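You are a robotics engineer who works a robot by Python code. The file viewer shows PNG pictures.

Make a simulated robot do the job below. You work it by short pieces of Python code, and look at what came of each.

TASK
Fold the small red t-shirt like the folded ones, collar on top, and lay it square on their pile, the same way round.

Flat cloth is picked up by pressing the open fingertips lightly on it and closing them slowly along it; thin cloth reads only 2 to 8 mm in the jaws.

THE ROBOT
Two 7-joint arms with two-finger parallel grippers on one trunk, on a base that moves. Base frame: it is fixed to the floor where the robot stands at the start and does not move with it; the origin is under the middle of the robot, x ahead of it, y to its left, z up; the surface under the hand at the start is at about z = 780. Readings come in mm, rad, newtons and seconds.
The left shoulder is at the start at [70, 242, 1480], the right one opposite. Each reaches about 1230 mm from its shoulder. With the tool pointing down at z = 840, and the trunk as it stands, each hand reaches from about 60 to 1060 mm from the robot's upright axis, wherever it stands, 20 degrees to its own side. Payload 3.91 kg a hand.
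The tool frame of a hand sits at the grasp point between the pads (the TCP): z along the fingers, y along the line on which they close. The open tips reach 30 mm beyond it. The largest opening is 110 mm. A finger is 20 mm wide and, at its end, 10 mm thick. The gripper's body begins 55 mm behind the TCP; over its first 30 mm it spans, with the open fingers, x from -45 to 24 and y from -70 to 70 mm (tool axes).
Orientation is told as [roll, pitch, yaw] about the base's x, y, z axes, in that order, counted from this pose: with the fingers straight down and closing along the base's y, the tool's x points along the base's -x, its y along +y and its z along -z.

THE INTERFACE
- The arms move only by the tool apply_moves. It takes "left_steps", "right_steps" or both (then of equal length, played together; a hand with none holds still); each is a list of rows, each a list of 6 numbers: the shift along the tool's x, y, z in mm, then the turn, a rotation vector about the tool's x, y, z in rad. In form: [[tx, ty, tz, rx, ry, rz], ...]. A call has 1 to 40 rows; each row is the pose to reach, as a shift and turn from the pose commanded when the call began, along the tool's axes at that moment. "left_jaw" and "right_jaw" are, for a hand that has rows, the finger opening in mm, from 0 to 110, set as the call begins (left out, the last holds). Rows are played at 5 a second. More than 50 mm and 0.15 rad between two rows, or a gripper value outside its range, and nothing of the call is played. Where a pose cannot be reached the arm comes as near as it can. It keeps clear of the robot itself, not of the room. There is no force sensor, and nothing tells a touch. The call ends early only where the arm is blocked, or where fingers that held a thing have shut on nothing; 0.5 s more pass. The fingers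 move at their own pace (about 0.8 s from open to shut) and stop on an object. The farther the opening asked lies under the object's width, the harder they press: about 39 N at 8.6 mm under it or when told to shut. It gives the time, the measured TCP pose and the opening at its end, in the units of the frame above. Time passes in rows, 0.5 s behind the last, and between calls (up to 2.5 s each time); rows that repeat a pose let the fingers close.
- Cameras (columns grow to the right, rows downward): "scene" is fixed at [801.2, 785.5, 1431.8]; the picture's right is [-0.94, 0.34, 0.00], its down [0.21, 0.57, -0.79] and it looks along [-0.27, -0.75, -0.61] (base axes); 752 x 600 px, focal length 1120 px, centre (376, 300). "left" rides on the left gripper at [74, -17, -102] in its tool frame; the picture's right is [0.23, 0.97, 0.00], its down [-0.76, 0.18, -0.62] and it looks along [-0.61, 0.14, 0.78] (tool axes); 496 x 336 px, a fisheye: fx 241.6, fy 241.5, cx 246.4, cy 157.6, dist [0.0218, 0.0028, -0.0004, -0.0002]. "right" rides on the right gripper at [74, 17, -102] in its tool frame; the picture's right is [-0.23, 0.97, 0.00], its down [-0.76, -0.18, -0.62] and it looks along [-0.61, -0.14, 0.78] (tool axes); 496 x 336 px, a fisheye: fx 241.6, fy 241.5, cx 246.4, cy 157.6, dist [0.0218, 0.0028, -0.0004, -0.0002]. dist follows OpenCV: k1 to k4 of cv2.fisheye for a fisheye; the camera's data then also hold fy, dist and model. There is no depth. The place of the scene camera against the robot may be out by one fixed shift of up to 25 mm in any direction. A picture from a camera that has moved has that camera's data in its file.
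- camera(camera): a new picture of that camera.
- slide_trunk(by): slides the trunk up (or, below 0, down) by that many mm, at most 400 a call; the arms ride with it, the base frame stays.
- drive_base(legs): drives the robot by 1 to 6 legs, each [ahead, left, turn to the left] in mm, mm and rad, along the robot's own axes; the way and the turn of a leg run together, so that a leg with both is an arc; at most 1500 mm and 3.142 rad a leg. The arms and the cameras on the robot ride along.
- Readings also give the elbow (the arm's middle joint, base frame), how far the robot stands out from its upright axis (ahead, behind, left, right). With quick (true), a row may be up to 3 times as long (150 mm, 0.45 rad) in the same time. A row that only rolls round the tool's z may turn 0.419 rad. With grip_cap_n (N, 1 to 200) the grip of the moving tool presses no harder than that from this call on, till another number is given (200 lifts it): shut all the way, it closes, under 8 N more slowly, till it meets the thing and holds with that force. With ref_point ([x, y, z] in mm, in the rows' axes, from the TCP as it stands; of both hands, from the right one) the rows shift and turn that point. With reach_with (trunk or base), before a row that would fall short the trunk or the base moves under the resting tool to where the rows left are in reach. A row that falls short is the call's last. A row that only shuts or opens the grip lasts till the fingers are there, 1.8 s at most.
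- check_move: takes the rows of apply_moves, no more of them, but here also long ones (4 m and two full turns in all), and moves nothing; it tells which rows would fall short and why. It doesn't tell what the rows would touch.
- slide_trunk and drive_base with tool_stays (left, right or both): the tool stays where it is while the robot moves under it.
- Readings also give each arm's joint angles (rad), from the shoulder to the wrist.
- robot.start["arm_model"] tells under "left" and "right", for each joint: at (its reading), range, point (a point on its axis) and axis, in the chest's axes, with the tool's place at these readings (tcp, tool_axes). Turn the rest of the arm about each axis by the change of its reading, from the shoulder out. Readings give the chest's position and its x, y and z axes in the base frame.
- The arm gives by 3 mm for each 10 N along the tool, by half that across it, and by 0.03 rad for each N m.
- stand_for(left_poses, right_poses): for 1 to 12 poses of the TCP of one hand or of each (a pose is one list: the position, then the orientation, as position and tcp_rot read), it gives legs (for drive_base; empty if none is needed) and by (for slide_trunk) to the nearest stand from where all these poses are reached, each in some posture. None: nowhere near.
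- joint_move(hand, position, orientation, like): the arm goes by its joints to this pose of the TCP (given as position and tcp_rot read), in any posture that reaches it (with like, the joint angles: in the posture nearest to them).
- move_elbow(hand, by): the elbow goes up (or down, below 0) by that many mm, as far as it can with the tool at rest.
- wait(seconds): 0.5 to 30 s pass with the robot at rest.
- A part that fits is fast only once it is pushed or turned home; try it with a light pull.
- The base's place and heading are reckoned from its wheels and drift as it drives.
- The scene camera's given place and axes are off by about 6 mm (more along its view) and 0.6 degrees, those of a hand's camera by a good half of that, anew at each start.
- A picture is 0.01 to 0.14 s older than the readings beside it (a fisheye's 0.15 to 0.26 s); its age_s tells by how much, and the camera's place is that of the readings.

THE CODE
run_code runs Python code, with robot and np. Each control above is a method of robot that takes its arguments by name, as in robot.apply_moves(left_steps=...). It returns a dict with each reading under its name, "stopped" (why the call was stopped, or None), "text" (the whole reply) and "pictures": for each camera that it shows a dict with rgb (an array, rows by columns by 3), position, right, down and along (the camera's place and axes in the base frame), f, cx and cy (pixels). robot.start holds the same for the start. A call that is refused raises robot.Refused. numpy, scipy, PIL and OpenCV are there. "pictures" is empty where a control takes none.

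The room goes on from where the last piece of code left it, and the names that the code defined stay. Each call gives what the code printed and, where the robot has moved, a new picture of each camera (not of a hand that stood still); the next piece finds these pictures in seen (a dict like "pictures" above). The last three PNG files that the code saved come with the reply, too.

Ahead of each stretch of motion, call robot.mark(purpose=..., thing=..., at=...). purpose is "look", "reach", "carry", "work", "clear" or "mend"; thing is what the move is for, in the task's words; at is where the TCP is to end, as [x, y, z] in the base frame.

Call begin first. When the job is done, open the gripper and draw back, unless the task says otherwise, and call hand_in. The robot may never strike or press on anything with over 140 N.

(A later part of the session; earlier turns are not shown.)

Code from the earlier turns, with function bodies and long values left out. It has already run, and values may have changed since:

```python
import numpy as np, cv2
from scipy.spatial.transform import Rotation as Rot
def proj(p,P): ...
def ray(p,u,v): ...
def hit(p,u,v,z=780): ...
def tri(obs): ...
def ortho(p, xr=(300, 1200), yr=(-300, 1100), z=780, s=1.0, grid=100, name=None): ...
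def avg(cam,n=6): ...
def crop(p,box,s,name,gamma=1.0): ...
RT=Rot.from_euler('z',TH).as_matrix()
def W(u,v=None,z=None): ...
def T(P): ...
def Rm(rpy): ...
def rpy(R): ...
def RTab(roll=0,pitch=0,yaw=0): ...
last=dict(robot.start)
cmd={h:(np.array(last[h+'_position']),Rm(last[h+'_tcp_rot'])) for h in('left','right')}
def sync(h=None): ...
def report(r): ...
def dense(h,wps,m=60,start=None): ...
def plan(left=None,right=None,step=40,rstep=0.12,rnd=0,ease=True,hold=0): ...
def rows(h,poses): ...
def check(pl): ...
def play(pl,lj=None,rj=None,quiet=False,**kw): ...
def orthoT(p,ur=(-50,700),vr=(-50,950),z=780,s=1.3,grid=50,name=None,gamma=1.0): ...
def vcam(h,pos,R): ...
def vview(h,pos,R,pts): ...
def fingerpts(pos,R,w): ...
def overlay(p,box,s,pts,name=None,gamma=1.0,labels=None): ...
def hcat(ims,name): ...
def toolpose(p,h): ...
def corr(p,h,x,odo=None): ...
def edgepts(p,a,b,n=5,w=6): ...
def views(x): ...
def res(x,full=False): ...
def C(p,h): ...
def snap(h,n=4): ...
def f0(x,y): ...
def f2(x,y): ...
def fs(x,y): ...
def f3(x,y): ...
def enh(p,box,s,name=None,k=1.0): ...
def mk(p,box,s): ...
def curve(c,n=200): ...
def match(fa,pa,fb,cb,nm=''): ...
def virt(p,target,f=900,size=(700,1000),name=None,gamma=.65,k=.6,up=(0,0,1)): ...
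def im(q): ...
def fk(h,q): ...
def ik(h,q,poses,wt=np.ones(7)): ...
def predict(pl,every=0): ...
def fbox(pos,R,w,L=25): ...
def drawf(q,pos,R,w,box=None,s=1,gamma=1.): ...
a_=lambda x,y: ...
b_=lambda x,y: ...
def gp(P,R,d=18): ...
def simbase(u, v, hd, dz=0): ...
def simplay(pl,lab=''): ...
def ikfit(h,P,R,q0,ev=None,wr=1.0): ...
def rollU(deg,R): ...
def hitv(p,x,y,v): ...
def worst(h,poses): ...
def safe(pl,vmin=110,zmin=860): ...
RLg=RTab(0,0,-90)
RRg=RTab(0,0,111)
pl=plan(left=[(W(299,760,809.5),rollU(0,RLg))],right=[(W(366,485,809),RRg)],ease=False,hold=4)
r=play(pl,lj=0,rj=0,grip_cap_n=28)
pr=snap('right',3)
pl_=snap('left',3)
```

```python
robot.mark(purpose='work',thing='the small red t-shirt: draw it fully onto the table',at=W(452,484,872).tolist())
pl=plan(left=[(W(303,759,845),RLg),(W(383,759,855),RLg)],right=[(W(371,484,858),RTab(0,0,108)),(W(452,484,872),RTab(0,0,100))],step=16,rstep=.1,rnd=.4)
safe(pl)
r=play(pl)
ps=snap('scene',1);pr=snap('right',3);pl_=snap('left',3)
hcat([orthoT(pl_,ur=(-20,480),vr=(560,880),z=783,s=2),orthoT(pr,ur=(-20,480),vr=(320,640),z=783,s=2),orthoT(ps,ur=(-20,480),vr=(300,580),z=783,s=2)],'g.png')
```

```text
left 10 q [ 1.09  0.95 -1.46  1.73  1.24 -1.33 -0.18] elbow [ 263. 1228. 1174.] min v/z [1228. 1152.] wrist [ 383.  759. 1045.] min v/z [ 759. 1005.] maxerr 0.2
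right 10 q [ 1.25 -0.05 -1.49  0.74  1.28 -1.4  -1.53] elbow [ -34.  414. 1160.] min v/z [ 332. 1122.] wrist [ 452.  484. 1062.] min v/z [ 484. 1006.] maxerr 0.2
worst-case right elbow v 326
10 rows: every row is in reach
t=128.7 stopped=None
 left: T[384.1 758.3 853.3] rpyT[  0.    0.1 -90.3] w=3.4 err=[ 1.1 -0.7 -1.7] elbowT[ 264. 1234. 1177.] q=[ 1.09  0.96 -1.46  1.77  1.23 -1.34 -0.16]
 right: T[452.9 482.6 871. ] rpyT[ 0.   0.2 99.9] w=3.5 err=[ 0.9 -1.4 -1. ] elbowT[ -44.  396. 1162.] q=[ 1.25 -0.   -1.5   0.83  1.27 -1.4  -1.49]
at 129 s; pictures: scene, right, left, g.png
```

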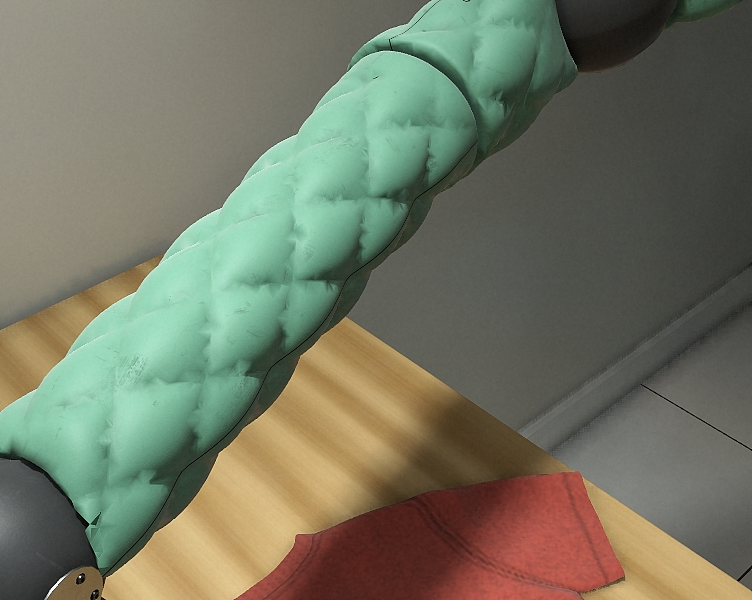

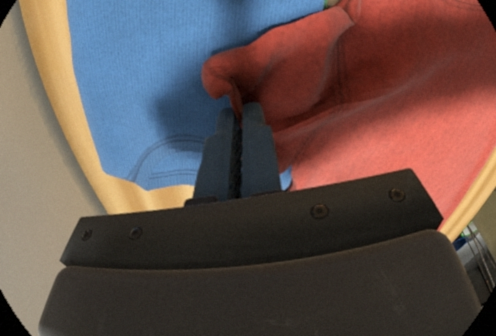

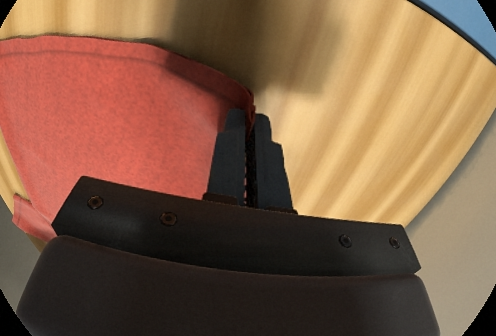

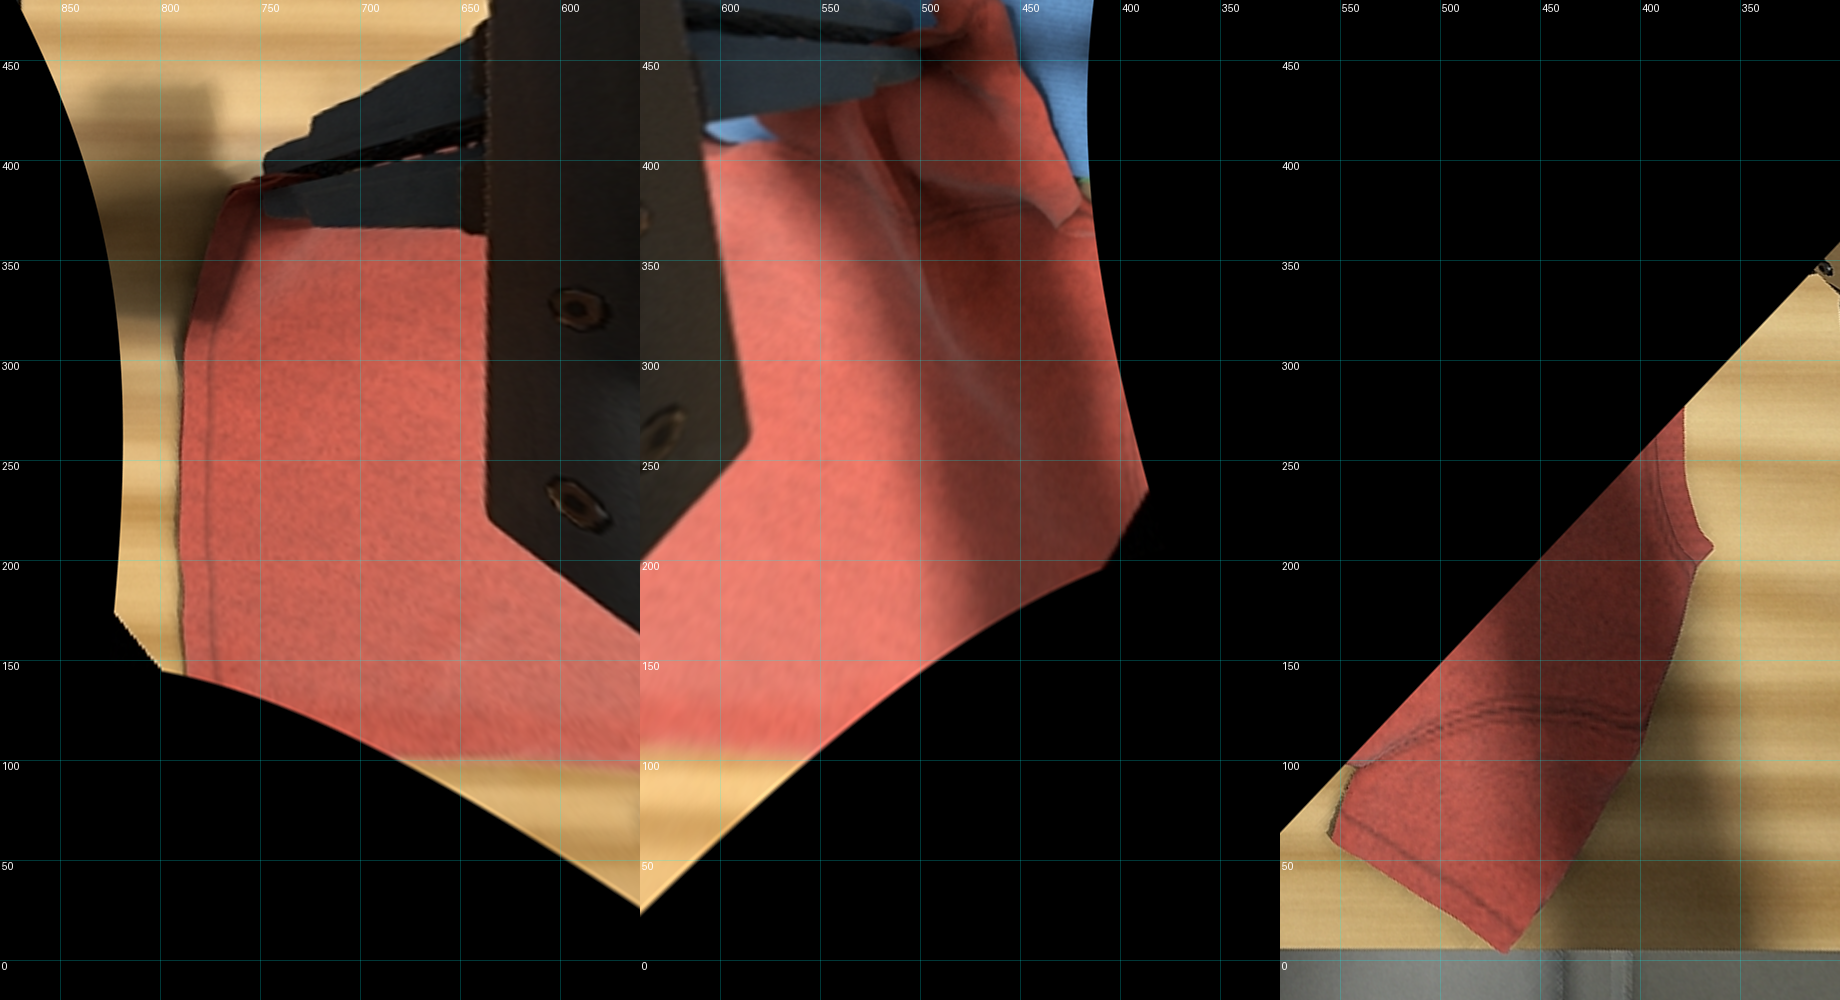

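```python
for n,xy in{'neckN':(388,462),'neckF':(288,527)}.items():print(n,np.round(T(hit(ps,*xy,783))))
def pitchV(deg,R): return RT@Rot.from_euler('y',deg,degrees=True).as_matrix()@RT.T@R
def tp(P,R): return (W(P)-30*R[:,2],R)
RLend=pitchV(-35,RLg);RRend=pitchV(-35,RTab(0,0,72))
robot.mark(purpose='work',thing='the small red t-shirt: fold its far side in',at=tp((303,759,798),RLend)[0].tolist())
pl=plan(left=[tp((362,759,828),RLg),tp((340,759,828),pitchV(-10,RLg)),tp((318,759,817),pitchV(-25,RLg)),tp((303,759,798),RLend)],
        right=[tp((400,484,872),RTab(0,0,95)),tp((335,484,886),pitchV(-10,RTab(0,0,88))),tp((270,484,858),pitchV(-25,RTab(0,0,78))),tp((239,485,801),RRend)],step=18,rstep=.1,rnd=.6)
safe(pl)
r=play(pl)
ps=snap('scene',1);pr=snap('right',3);pl_=snap('left',3)
hcat([orthoT(pl_,ur=(-20,480),vr=(560,880),z=786,s=2),orthoT(pr,ur=(-20,480),vr=(320,640),z=786,s=2),orthoT(ps,ur=(-20,480),vr=(300,580),z=783,s=2)],'g.png')
```

```text
neckN [105. 357. 783.]
neckF [207. 354. 783.]
left 17 q [ 1.    0.93 -1.62  2.05  0.41 -1.47  0.35] elbow [ 253. 1228. 1135.] min v/z [1228. 1135.] wrist [177. 759. 978.] min v/z [759. 978.] maxerr 0.1
right 17 q [ 0.95  0.55 -1.46  1.78  0.59 -0.99 -0.48] elbow [-304.  218. 1054.] min v/z [ 216. 1054.] wrist [113. 485. 981.] min v/z [483. 981.] maxerr 0.0
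worst-case right elbow v 189
17 rows: every row is in reach
t=133.3 stopped=None
 left: T[286.3 758.6 821.3] rpyT[ 34.9   0.1 -90.1] w=3.2 err=[ 0.5 -0.4 -1.3] elbowT[ 250. 1232. 1136.] q=[ 1.    0.93 -1.62  2.06  0.41 -1.48  0.35]
 right: T[222.1 484.5 824.8] rpyT[-33.7 -10.1  75. ] w=3.4 err=[ 0.3 -0.5 -0.8] elbowT[-310.  219. 1056.] q=[ 0.95  0.56 -1.45  1.79  0.58 -1.   -0.47]
at 133 s; pictures: scene, right, left, g.png
```

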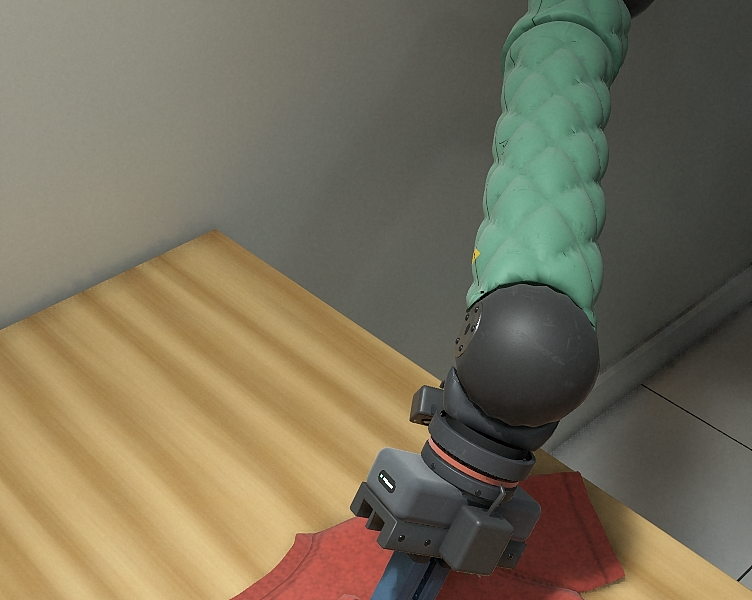

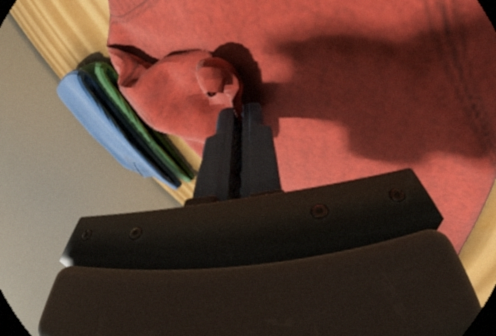

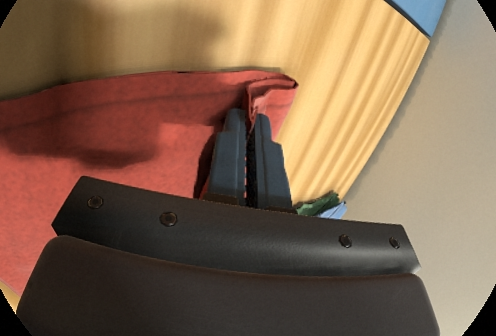

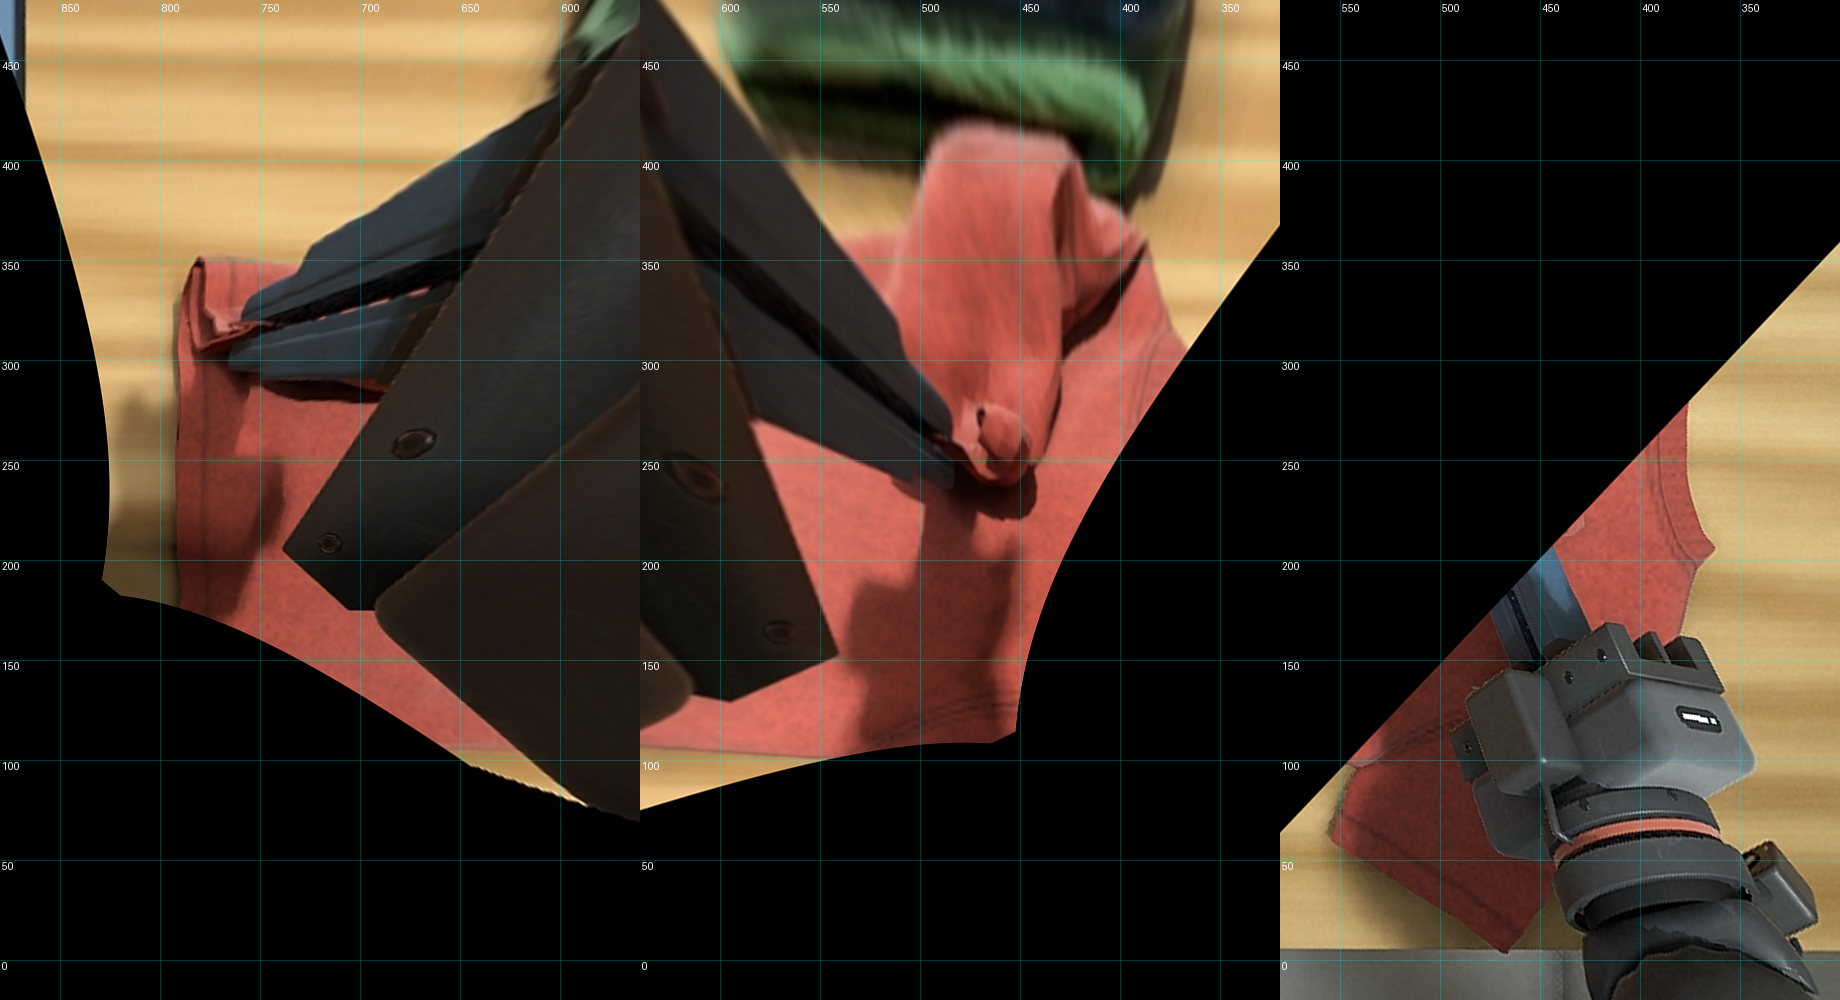

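```python
pr=snap('right',8)
print(T(pr['position']))
q=virt(pr,(310,455,800),f=1000,size=(1200,900),gamma=.85,k=.8,name='g2.png')
```

```text
[134.923 424.815 883.039]
at 133 s; pictures: g2.png
```

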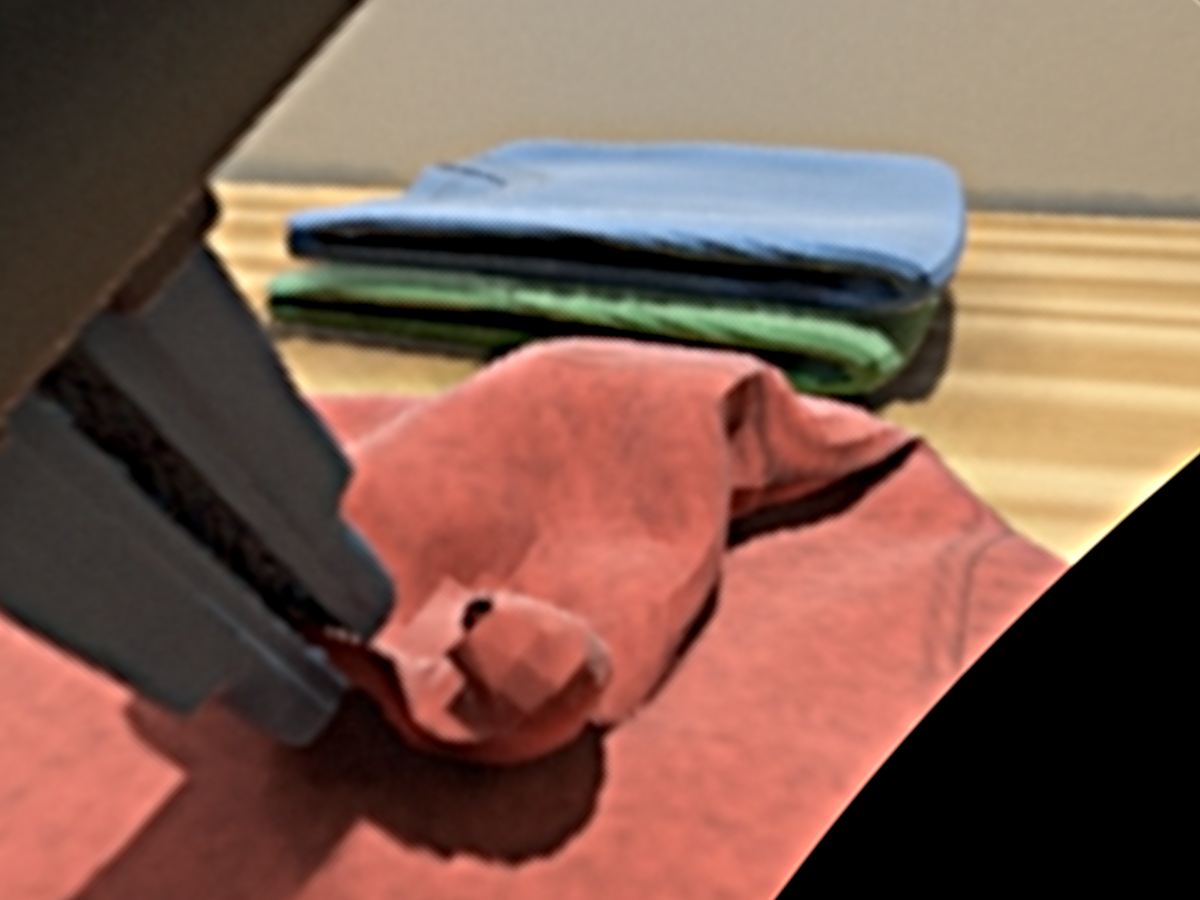

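```python
robot.mark(purpose='work',thing='the small red t-shirt: fold its far side in',at=tp((222,483,799),RRend)[0].tolist())
p1=plan(left=[tp((302,759,797),RLend)],right=[tp((221,483,799),RRend)],step=8)
s2=dict(cmd)
for h in p1: cmd[h]=p1[h][-1]
RLv=RTab(0,-5,-90);RRv=RTab(0,0,80)
p2=plan(left=[tp((272,759,812),RLend),tp((225,762,865),pitchV(-25,RLg)),(W(170,770,990),RLv)],
        right=[tp((191,483,814),RRend),tp((145,480,865),pitchV(-25,RTab(0,0,74))),(W(140,450,990),RRv)],step=28,rstep=.12,rnd=.5)
for h in p2: p2[h]=[cmd[h]]*2+p2[h]
cmd.update(s2)
safe({h:p1[h]+p2[h] for h in p1})
play(p1,quiet=True)
robot.mark(purpose='clear',thing='the small red t-shirt',at=W(140,450,990).tolist())
r=play(p2,lj=22,rj=22)
ps=snap('scene',1);pr=snap('right',5);pl_=snap('left',5)
hcat([orthoT(pl_,ur=(-20,450),vr=(480,850),z=786,s=2.3),orthoT(pr,ur=(-20,450),vr=(330,700),z=786,s=2.3)],'g.png')
```

```text
left 15 q [ 1.1   1.07 -1.38  2.29  1.23 -1.46  0.23] elbow [ 249. 1280. 1204.] min v/z [1228. 1136.] wrist [ 170.  787. 1179.] min v/z [759. 977.] maxerr 0.2
right 15 q [ 1.24  0.6  -1.45  1.87  1.29 -1.59 -0.73] elbow [-276.  171. 1181.] min v/z [ 169. 1052.] wrist [ 140.  450. 1180.] min v/z [450. 979.] maxerr 0.2
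worst-case right elbow v 152
15 rows: every row is in reach
t=137.5 stopped=None
 left: T[170.5 769.7 989.4] rpyT[ -0.2  -5.  -90.1] w=22.4 err=[ 0.5 -0.3 -0.6] elbowT[ 250. 1283. 1201.] q=[ 1.1   1.06 -1.38  2.31  1.23 -1.48  0.25]
 right: T[140.5 449.8 988.8] rpyT[-0.3  0.1 79.8] w=22.4 err=[ 0.5 -0.2 -1.2] elbowT[-283.  171. 1184.] q=[ 1.24  0.61 -1.44  1.9   1.28 -1.59 -0.72]
at 137 s; pictures: scene, right, left, g.png
```

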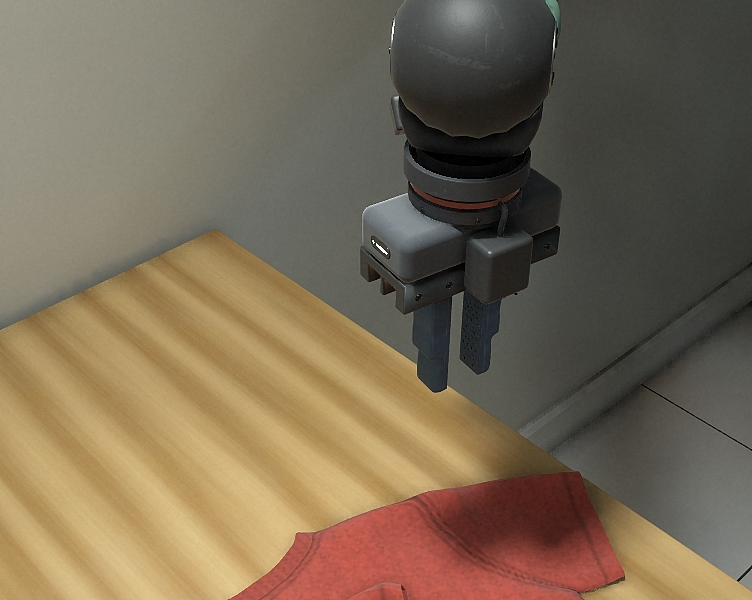

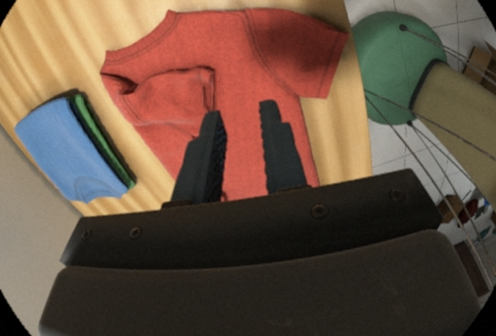

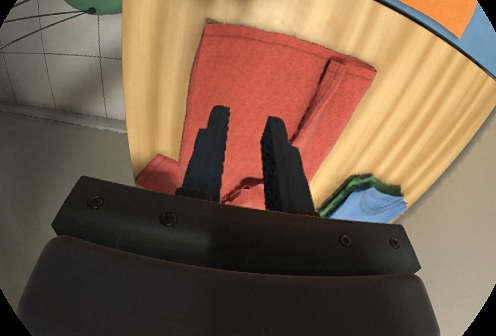

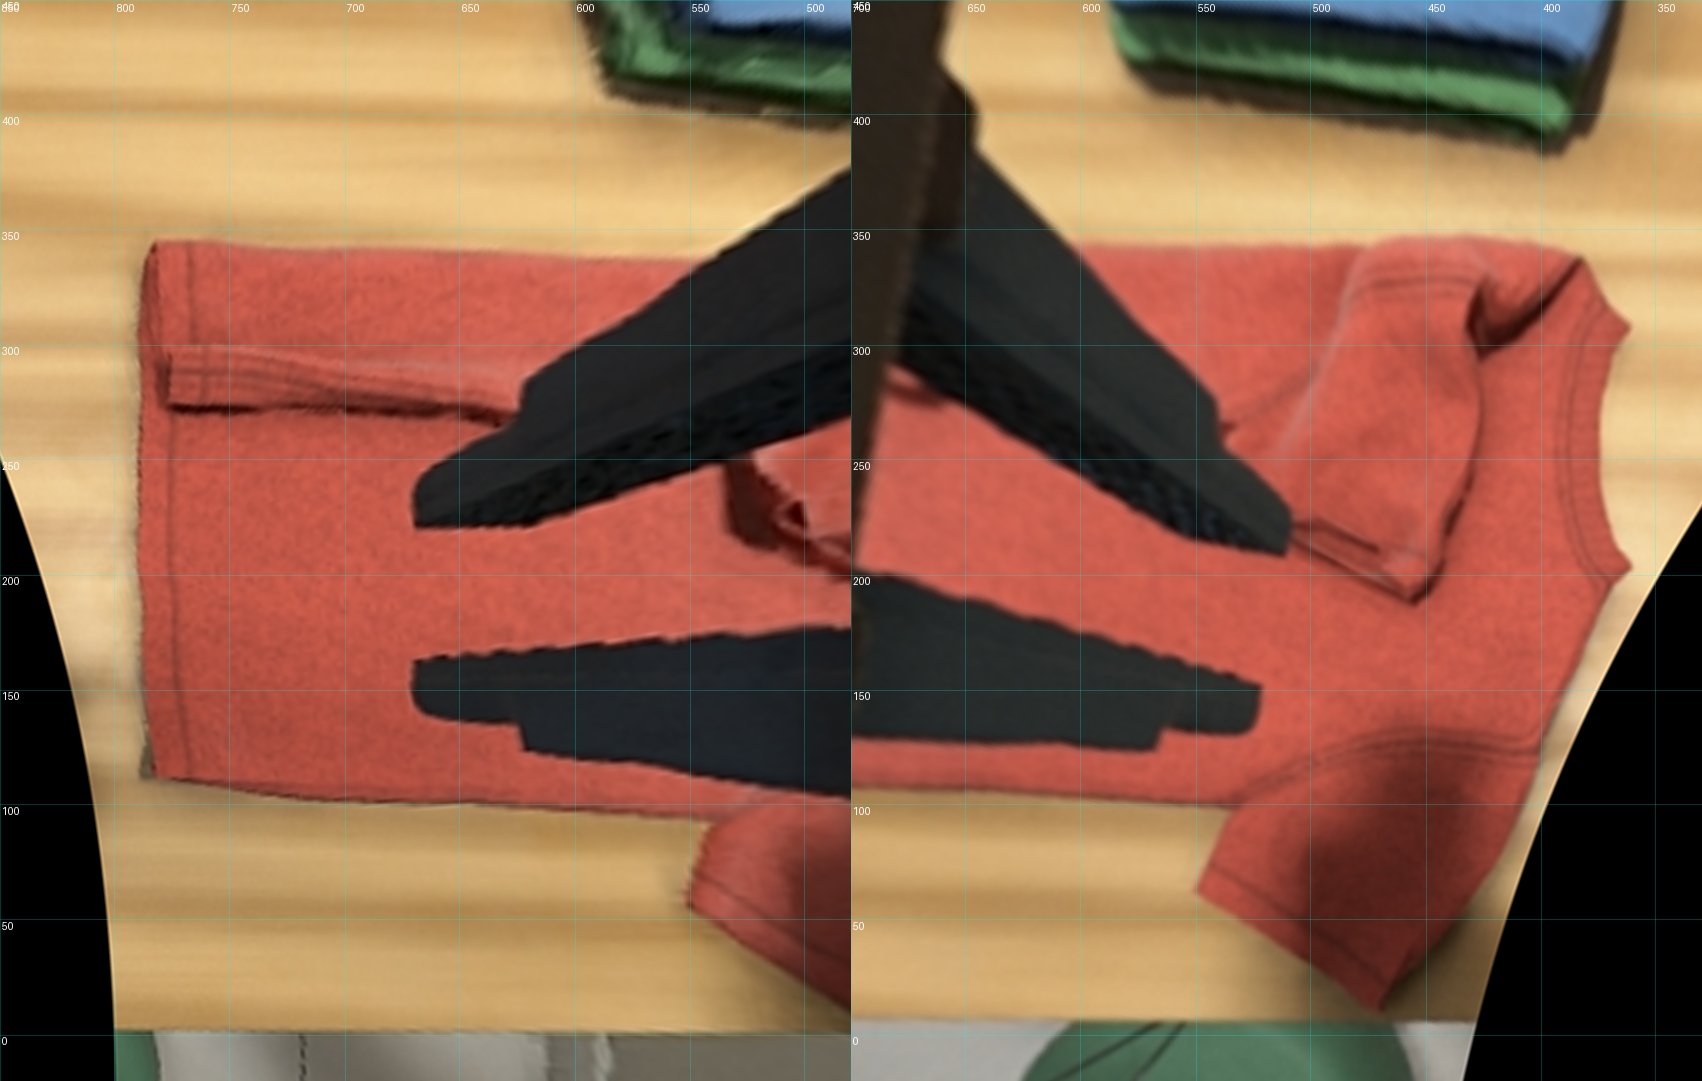

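```python
RRg=RTab(0,0,58)
robot.mark(purpose='reach',thing='near sleeve and near hem corner of the small red t-shirt',at=W(42,495,858).tolist())
pl=plan(left=[(W(122,763,858),RLg)],right=[(W(42,495,858),RRg)],step=32,rstep=.1)
safe(pl)
r=play(pl,lj=38,rj=38)
pr=snap('right',6);pl_=snap('left',6)
hcat([orthoT(pl_,ur=(50,190),vr=(680,830),z=784,s=5,grid=10),orthoT(pr,ur=(-20,120),vr=(420,590),z=784,s=5,grid=10)],'g.png')
```

```text
left 7 q [ 0.96  0.95 -1.51  2.22  1.02 -1.44  0.31] elbow [ 243. 1241. 1134.] min v/z [1241. 1134.] wrist [ 122.  763. 1048.] min v/z [ 763. 1048.] maxerr 0.1
right 7 q [ 1.04  0.67 -1.52  2.01  1.07 -1.5  -0.25] elbow [-341.  177. 1101.] min v/z [ 170. 1101.] wrist [  42.  495. 1048.] min v/z [ 454. 1048.] maxerr 0.2
worst-case right elbow v 156
7 rows: every row is in reach
t=140.1 stopped=None
 left: T[122.3 763.2 857.9] rpyT[  0.    0.  -90.1] w=38.4 err=[ 0.3  0.2 -0.1] elbowT[ 244. 1243. 1133.] q=[ 0.96  0.95 -1.51  2.24  1.01 -1.45  0.33]
 right: T[ 43.5 494.1 856.4] rpyT[-0.1 -0.2 58.1] w=38.4 err=[ 1.5 -0.9 -1.6] elbowT[-346.  178. 1105.] q=[ 1.03  0.68 -1.52  2.02  1.06 -1.49 -0.25]
at 140 s; pictures: scene, right, left, g.png
```

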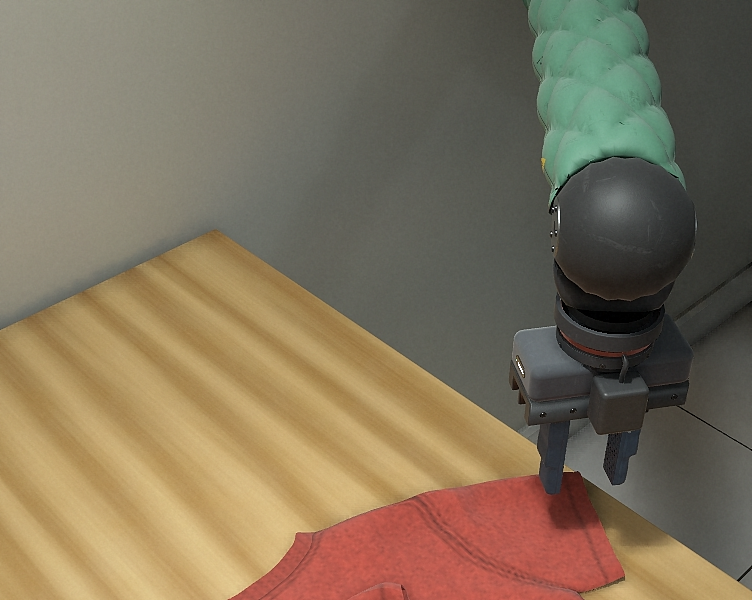

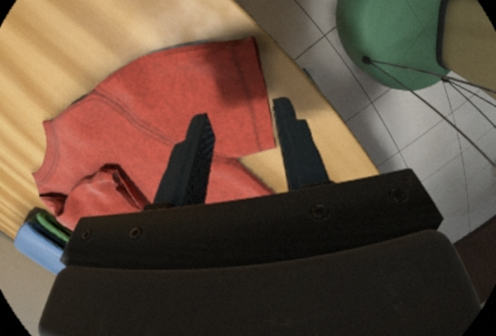

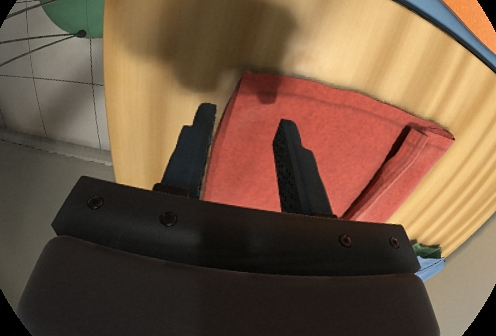

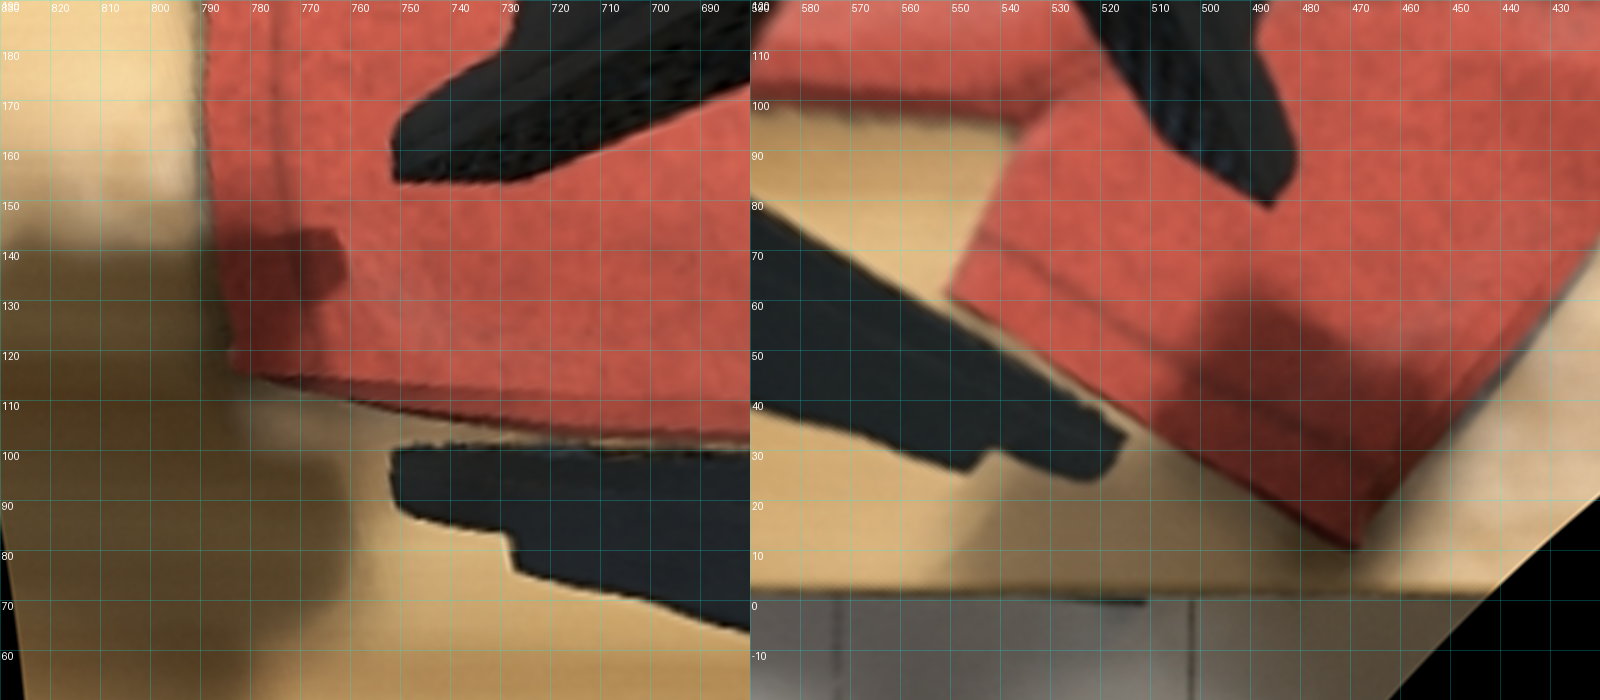

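```python
robot.mark(purpose='reach',thing='near sleeve and near hem corner of the small red t-shirt',at=W(41,495,809.5).tolist())
pl=plan(left=[(W(123,765,809),RLg)],right=[(W(40.5,495.5,809.5),RRg)],step=13)
safe(pl);play(pl)
r=play({h:[cmd[h]]*5 for h in cmd},lj=0,rj=0)
pr=snap('right',3);pl_=snap('left',3)
hcat([crop(pl_,(150,30,350,190),4,None,.7),crop(pr,(150,30,350,190),4,None,.7)],'g2.png')
```

```text
left 5 q [ 0.91  0.94 -1.54  2.16  0.96 -1.38  0.29] elbow [ 235. 1239. 1116.] min v/z [1239. 1116.] wrist [123. 765. 999.] min v/z [763. 999.] maxerr 0.2
right 5 q [ 0.99  0.65 -1.55  1.95  1.02 -1.45 -0.27] elbow [-345.  186. 1081.] min v/z [ 178. 1081.] wrist [ 40. 496. 999.] min v/z [495. 999.] maxerr 0.1
worst-case right elbow v 158
5 rows: every row is in reach
t=141.4 stopped=None
 left: T[123.1 764.6 812.3] rpyT[  0.4  -0.1 -90.1] w=38.4 err=[ 0.1 -0.4  3.3] elbowT[ 240. 1240. 1118.] q=[ 0.92  0.93 -1.55  2.18  0.95 -1.39  0.32]
 right: T[ 41.7 494.9 811.8] rpyT[-0.5 -0.2 58.1] w=38.4 err=[ 1.2 -0.6  2.3] elbowT[-348.  186. 1089.] q=[ 1.    0.67 -1.55  1.98  1.01 -1.44 -0.26]
t=143.7 stopped=None
 left: T[124.8 763.9 812.4] rpyT[  0.2   0.  -90.2] w=2.9 err=[ 1.8 -1.1  3.4] elbowT[ 240. 1240. 1117.] q=[ 0.92  0.93 -1.55  2.18  0.96 -1.39  0.31]
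 right: T[ 43.  494.2 811.9] rpyT[-0.4 -0.3 58.1] w=4.2 err=[ 2.5 -1.3  2.4] elbowT[-348.  186. 1088.] q=[ 1.    0.67 -1.55  1.97  1.01 -1.44 -0.26]
at 144 s; pictures: scene, right, left, g2.png
```

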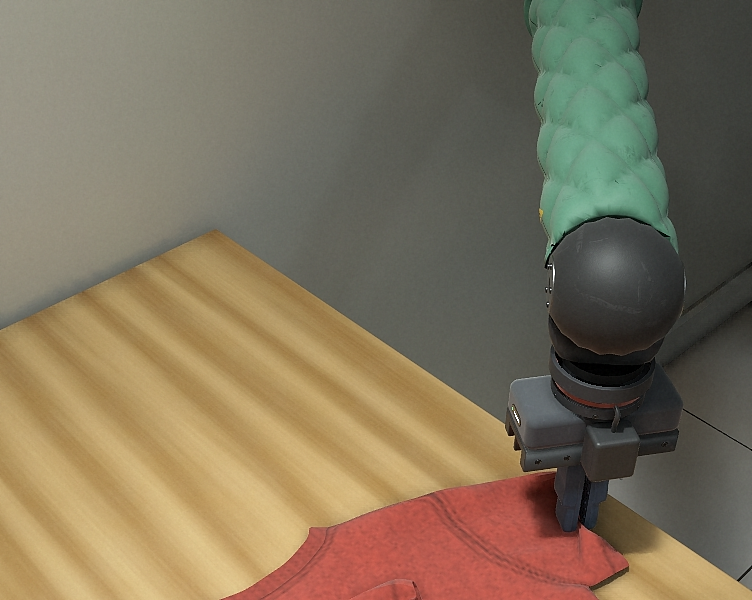

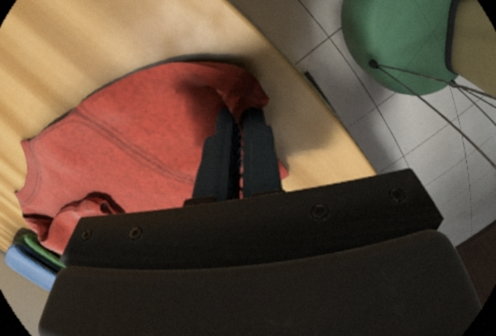

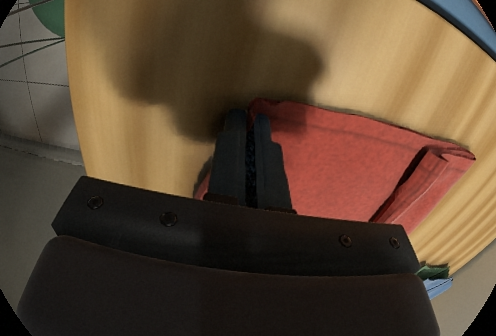

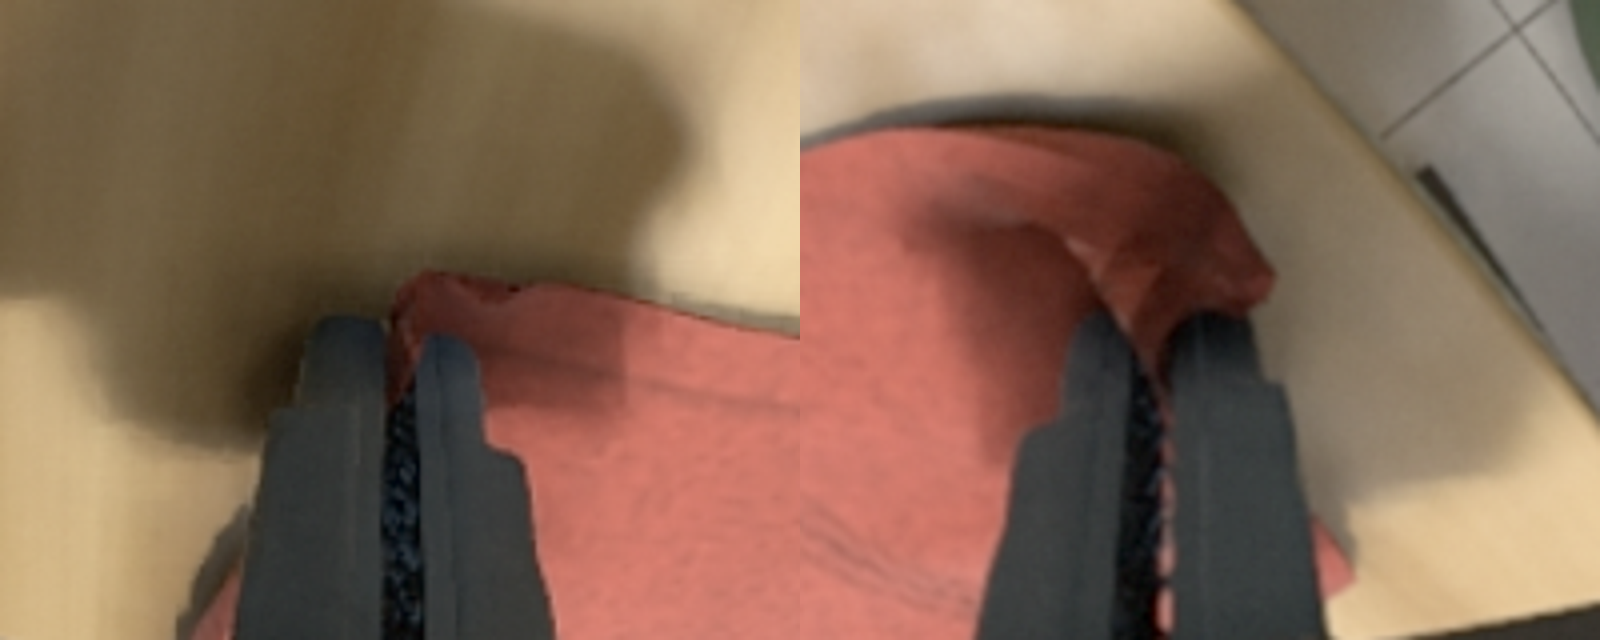

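```python
ps=snap('scene',1)
hcat([orthoT(pl_,ur=(60,380),vr=(620,820),z=786,s=3,grid=20),orthoT(pr,ur=(60,380),vr=(340,540),z=786,s=3,grid=20),orthoT(ps,ur=(60,380),vr=(340,540),z=783,s=3,grid=20)],'g.png')
print(T(hit(ps,310,527,783)),T(hit(ps,298,533,783)))
```

```text
[194.636 365.065 783.   ] [204.93  363.319 783.   ]
at 144 s; pictures: g.png
```

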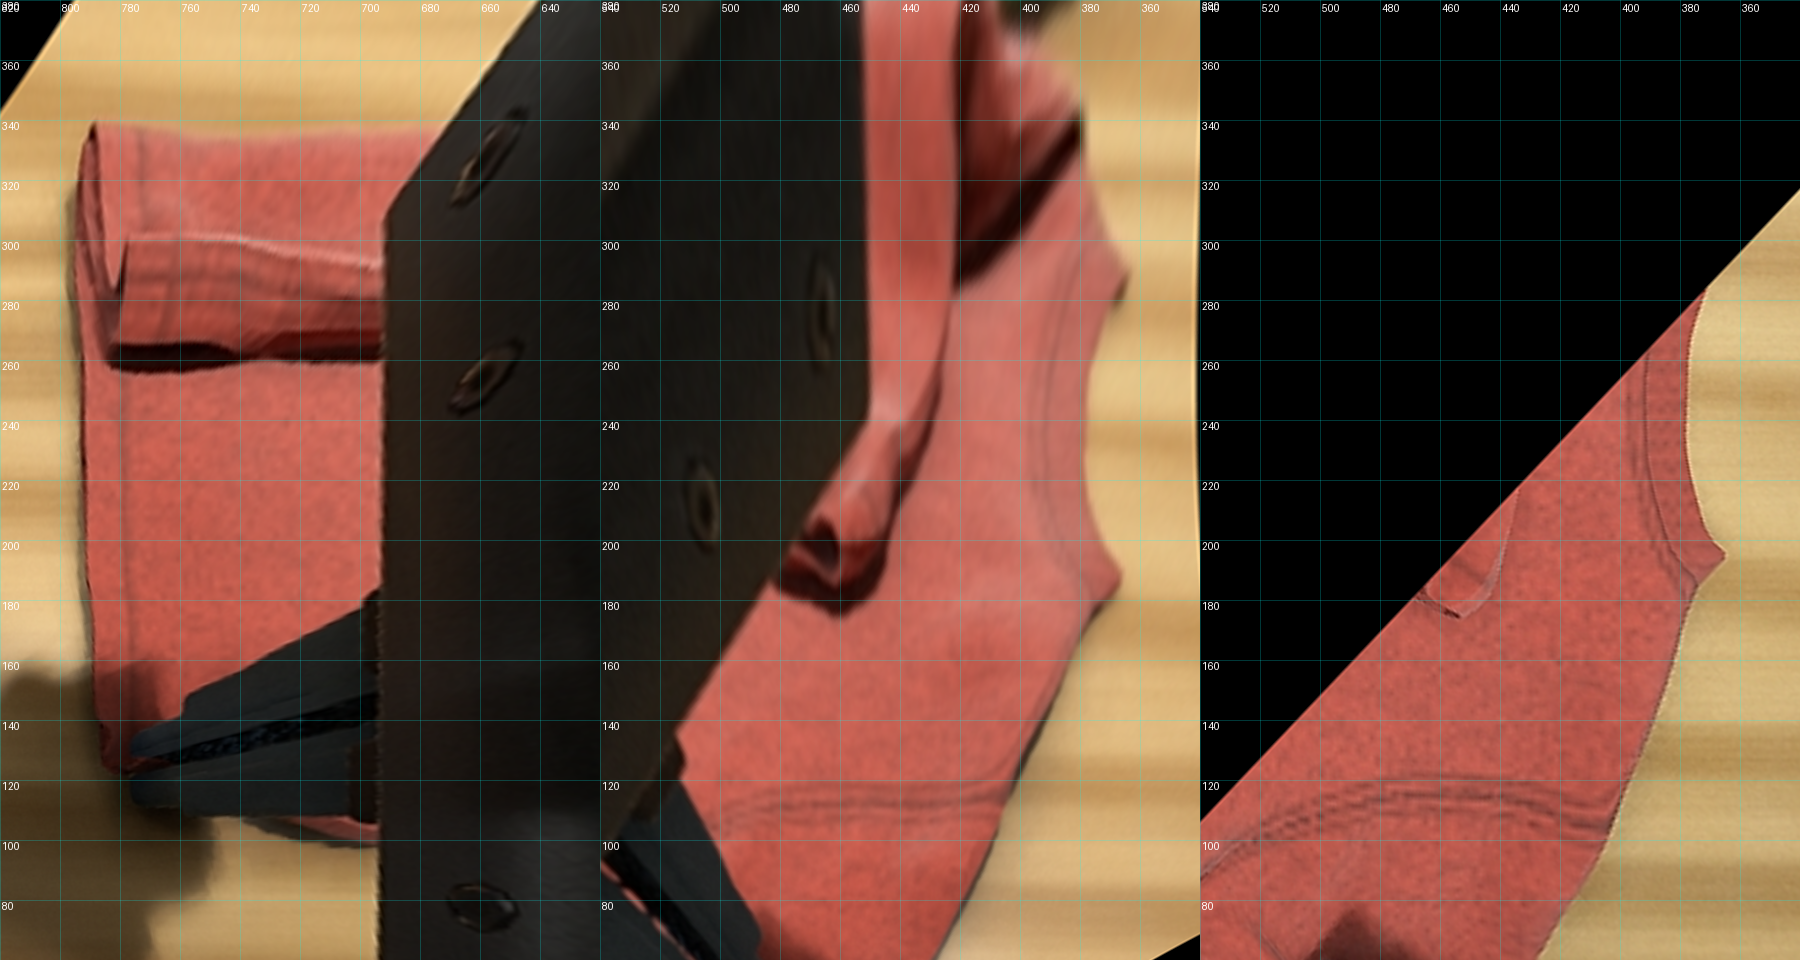

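```python
RLend=pitchV(35,RLg);RRend=pitchV(35,RTab(0,0,118))
robot.mark(purpose='work',thing='the small red t-shirt: fold its near side in',at=tp((176,765,798),RLend)[0].tolist())
pl=plan(left=[tp((133,765,800),RLg),tp((146,765,809),pitchV(5,RLg)),tp((160,765,810),pitchV(15,RLg)),tp((170,765,805),pitchV(27,RLg)),tp((176,765,798),RLend)],
        right=[tp((66,495,838),RTab(0,0,63)),tp((122,494,879),pitchV(5,RTab(0,0,78))),tp((195,493,878),pitchV(15,RTab(0,0,97))),tp((243,492,843),pitchV(27,RTab(0,0,111))),tp((267,492,808),RRend)],step=18,rstep=.1,rnd=.6)
safe(pl)
r=play(pl)
ps=snap('scene',1);pr=snap('right',3);pl_=snap('left',3)
hcat([orthoT(pl_,ur=(60,380),vr=(620,820),z=788,s=3,grid=20),orthoT(pr,ur=(60,380),vr=(340,600),z=788,s=3,grid=20),orthoT(ps,ur=(60,380),vr=(340,500),z=786,s=3,grid=20)],'g.png')
```

```text
left 19 q [ 0.93  0.94 -1.42  1.83  1.73 -1.39 -0.21] elbow [ 238. 1239. 1126.] min v/z [1239. 1120.] wrist [302. 765. 978.] min v/z [765. 978.] maxerr 0.2
right 19 q [ 1.21  0.05 -1.64  0.92  1.52 -1.87 -1.73] elbow [ -70.  372. 1134.] min v/z [ 182. 1087.] wrist [393. 492. 988.] min v/z [491. 988.] maxerr 0.0
worst-case right elbow v 164
19 rows: every row is in reach
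t=148.0 stopped=None
 left: T[193.8 764.7 822.2] rpyT[-35.   -0.2 -90.2] w=2.6 err=[ 0.6 -0.3 -0.4] elbowT[ 241. 1245. 1127.] q=[ 0.93  0.95 -1.42  1.86  1.71 -1.38 -0.18]
 right: T[285.4 490.9 831.4] rpyT[ 31.6 -15.2 113.4] w=3.9 err=[ 1.2 -1.1 -1.2] elbowT[ -79.  358. 1134.] q=[ 1.2   0.09 -1.61  1.    1.5  -1.88 -1.69]
at 148 s; pictures: scene, right, left, g.png
```

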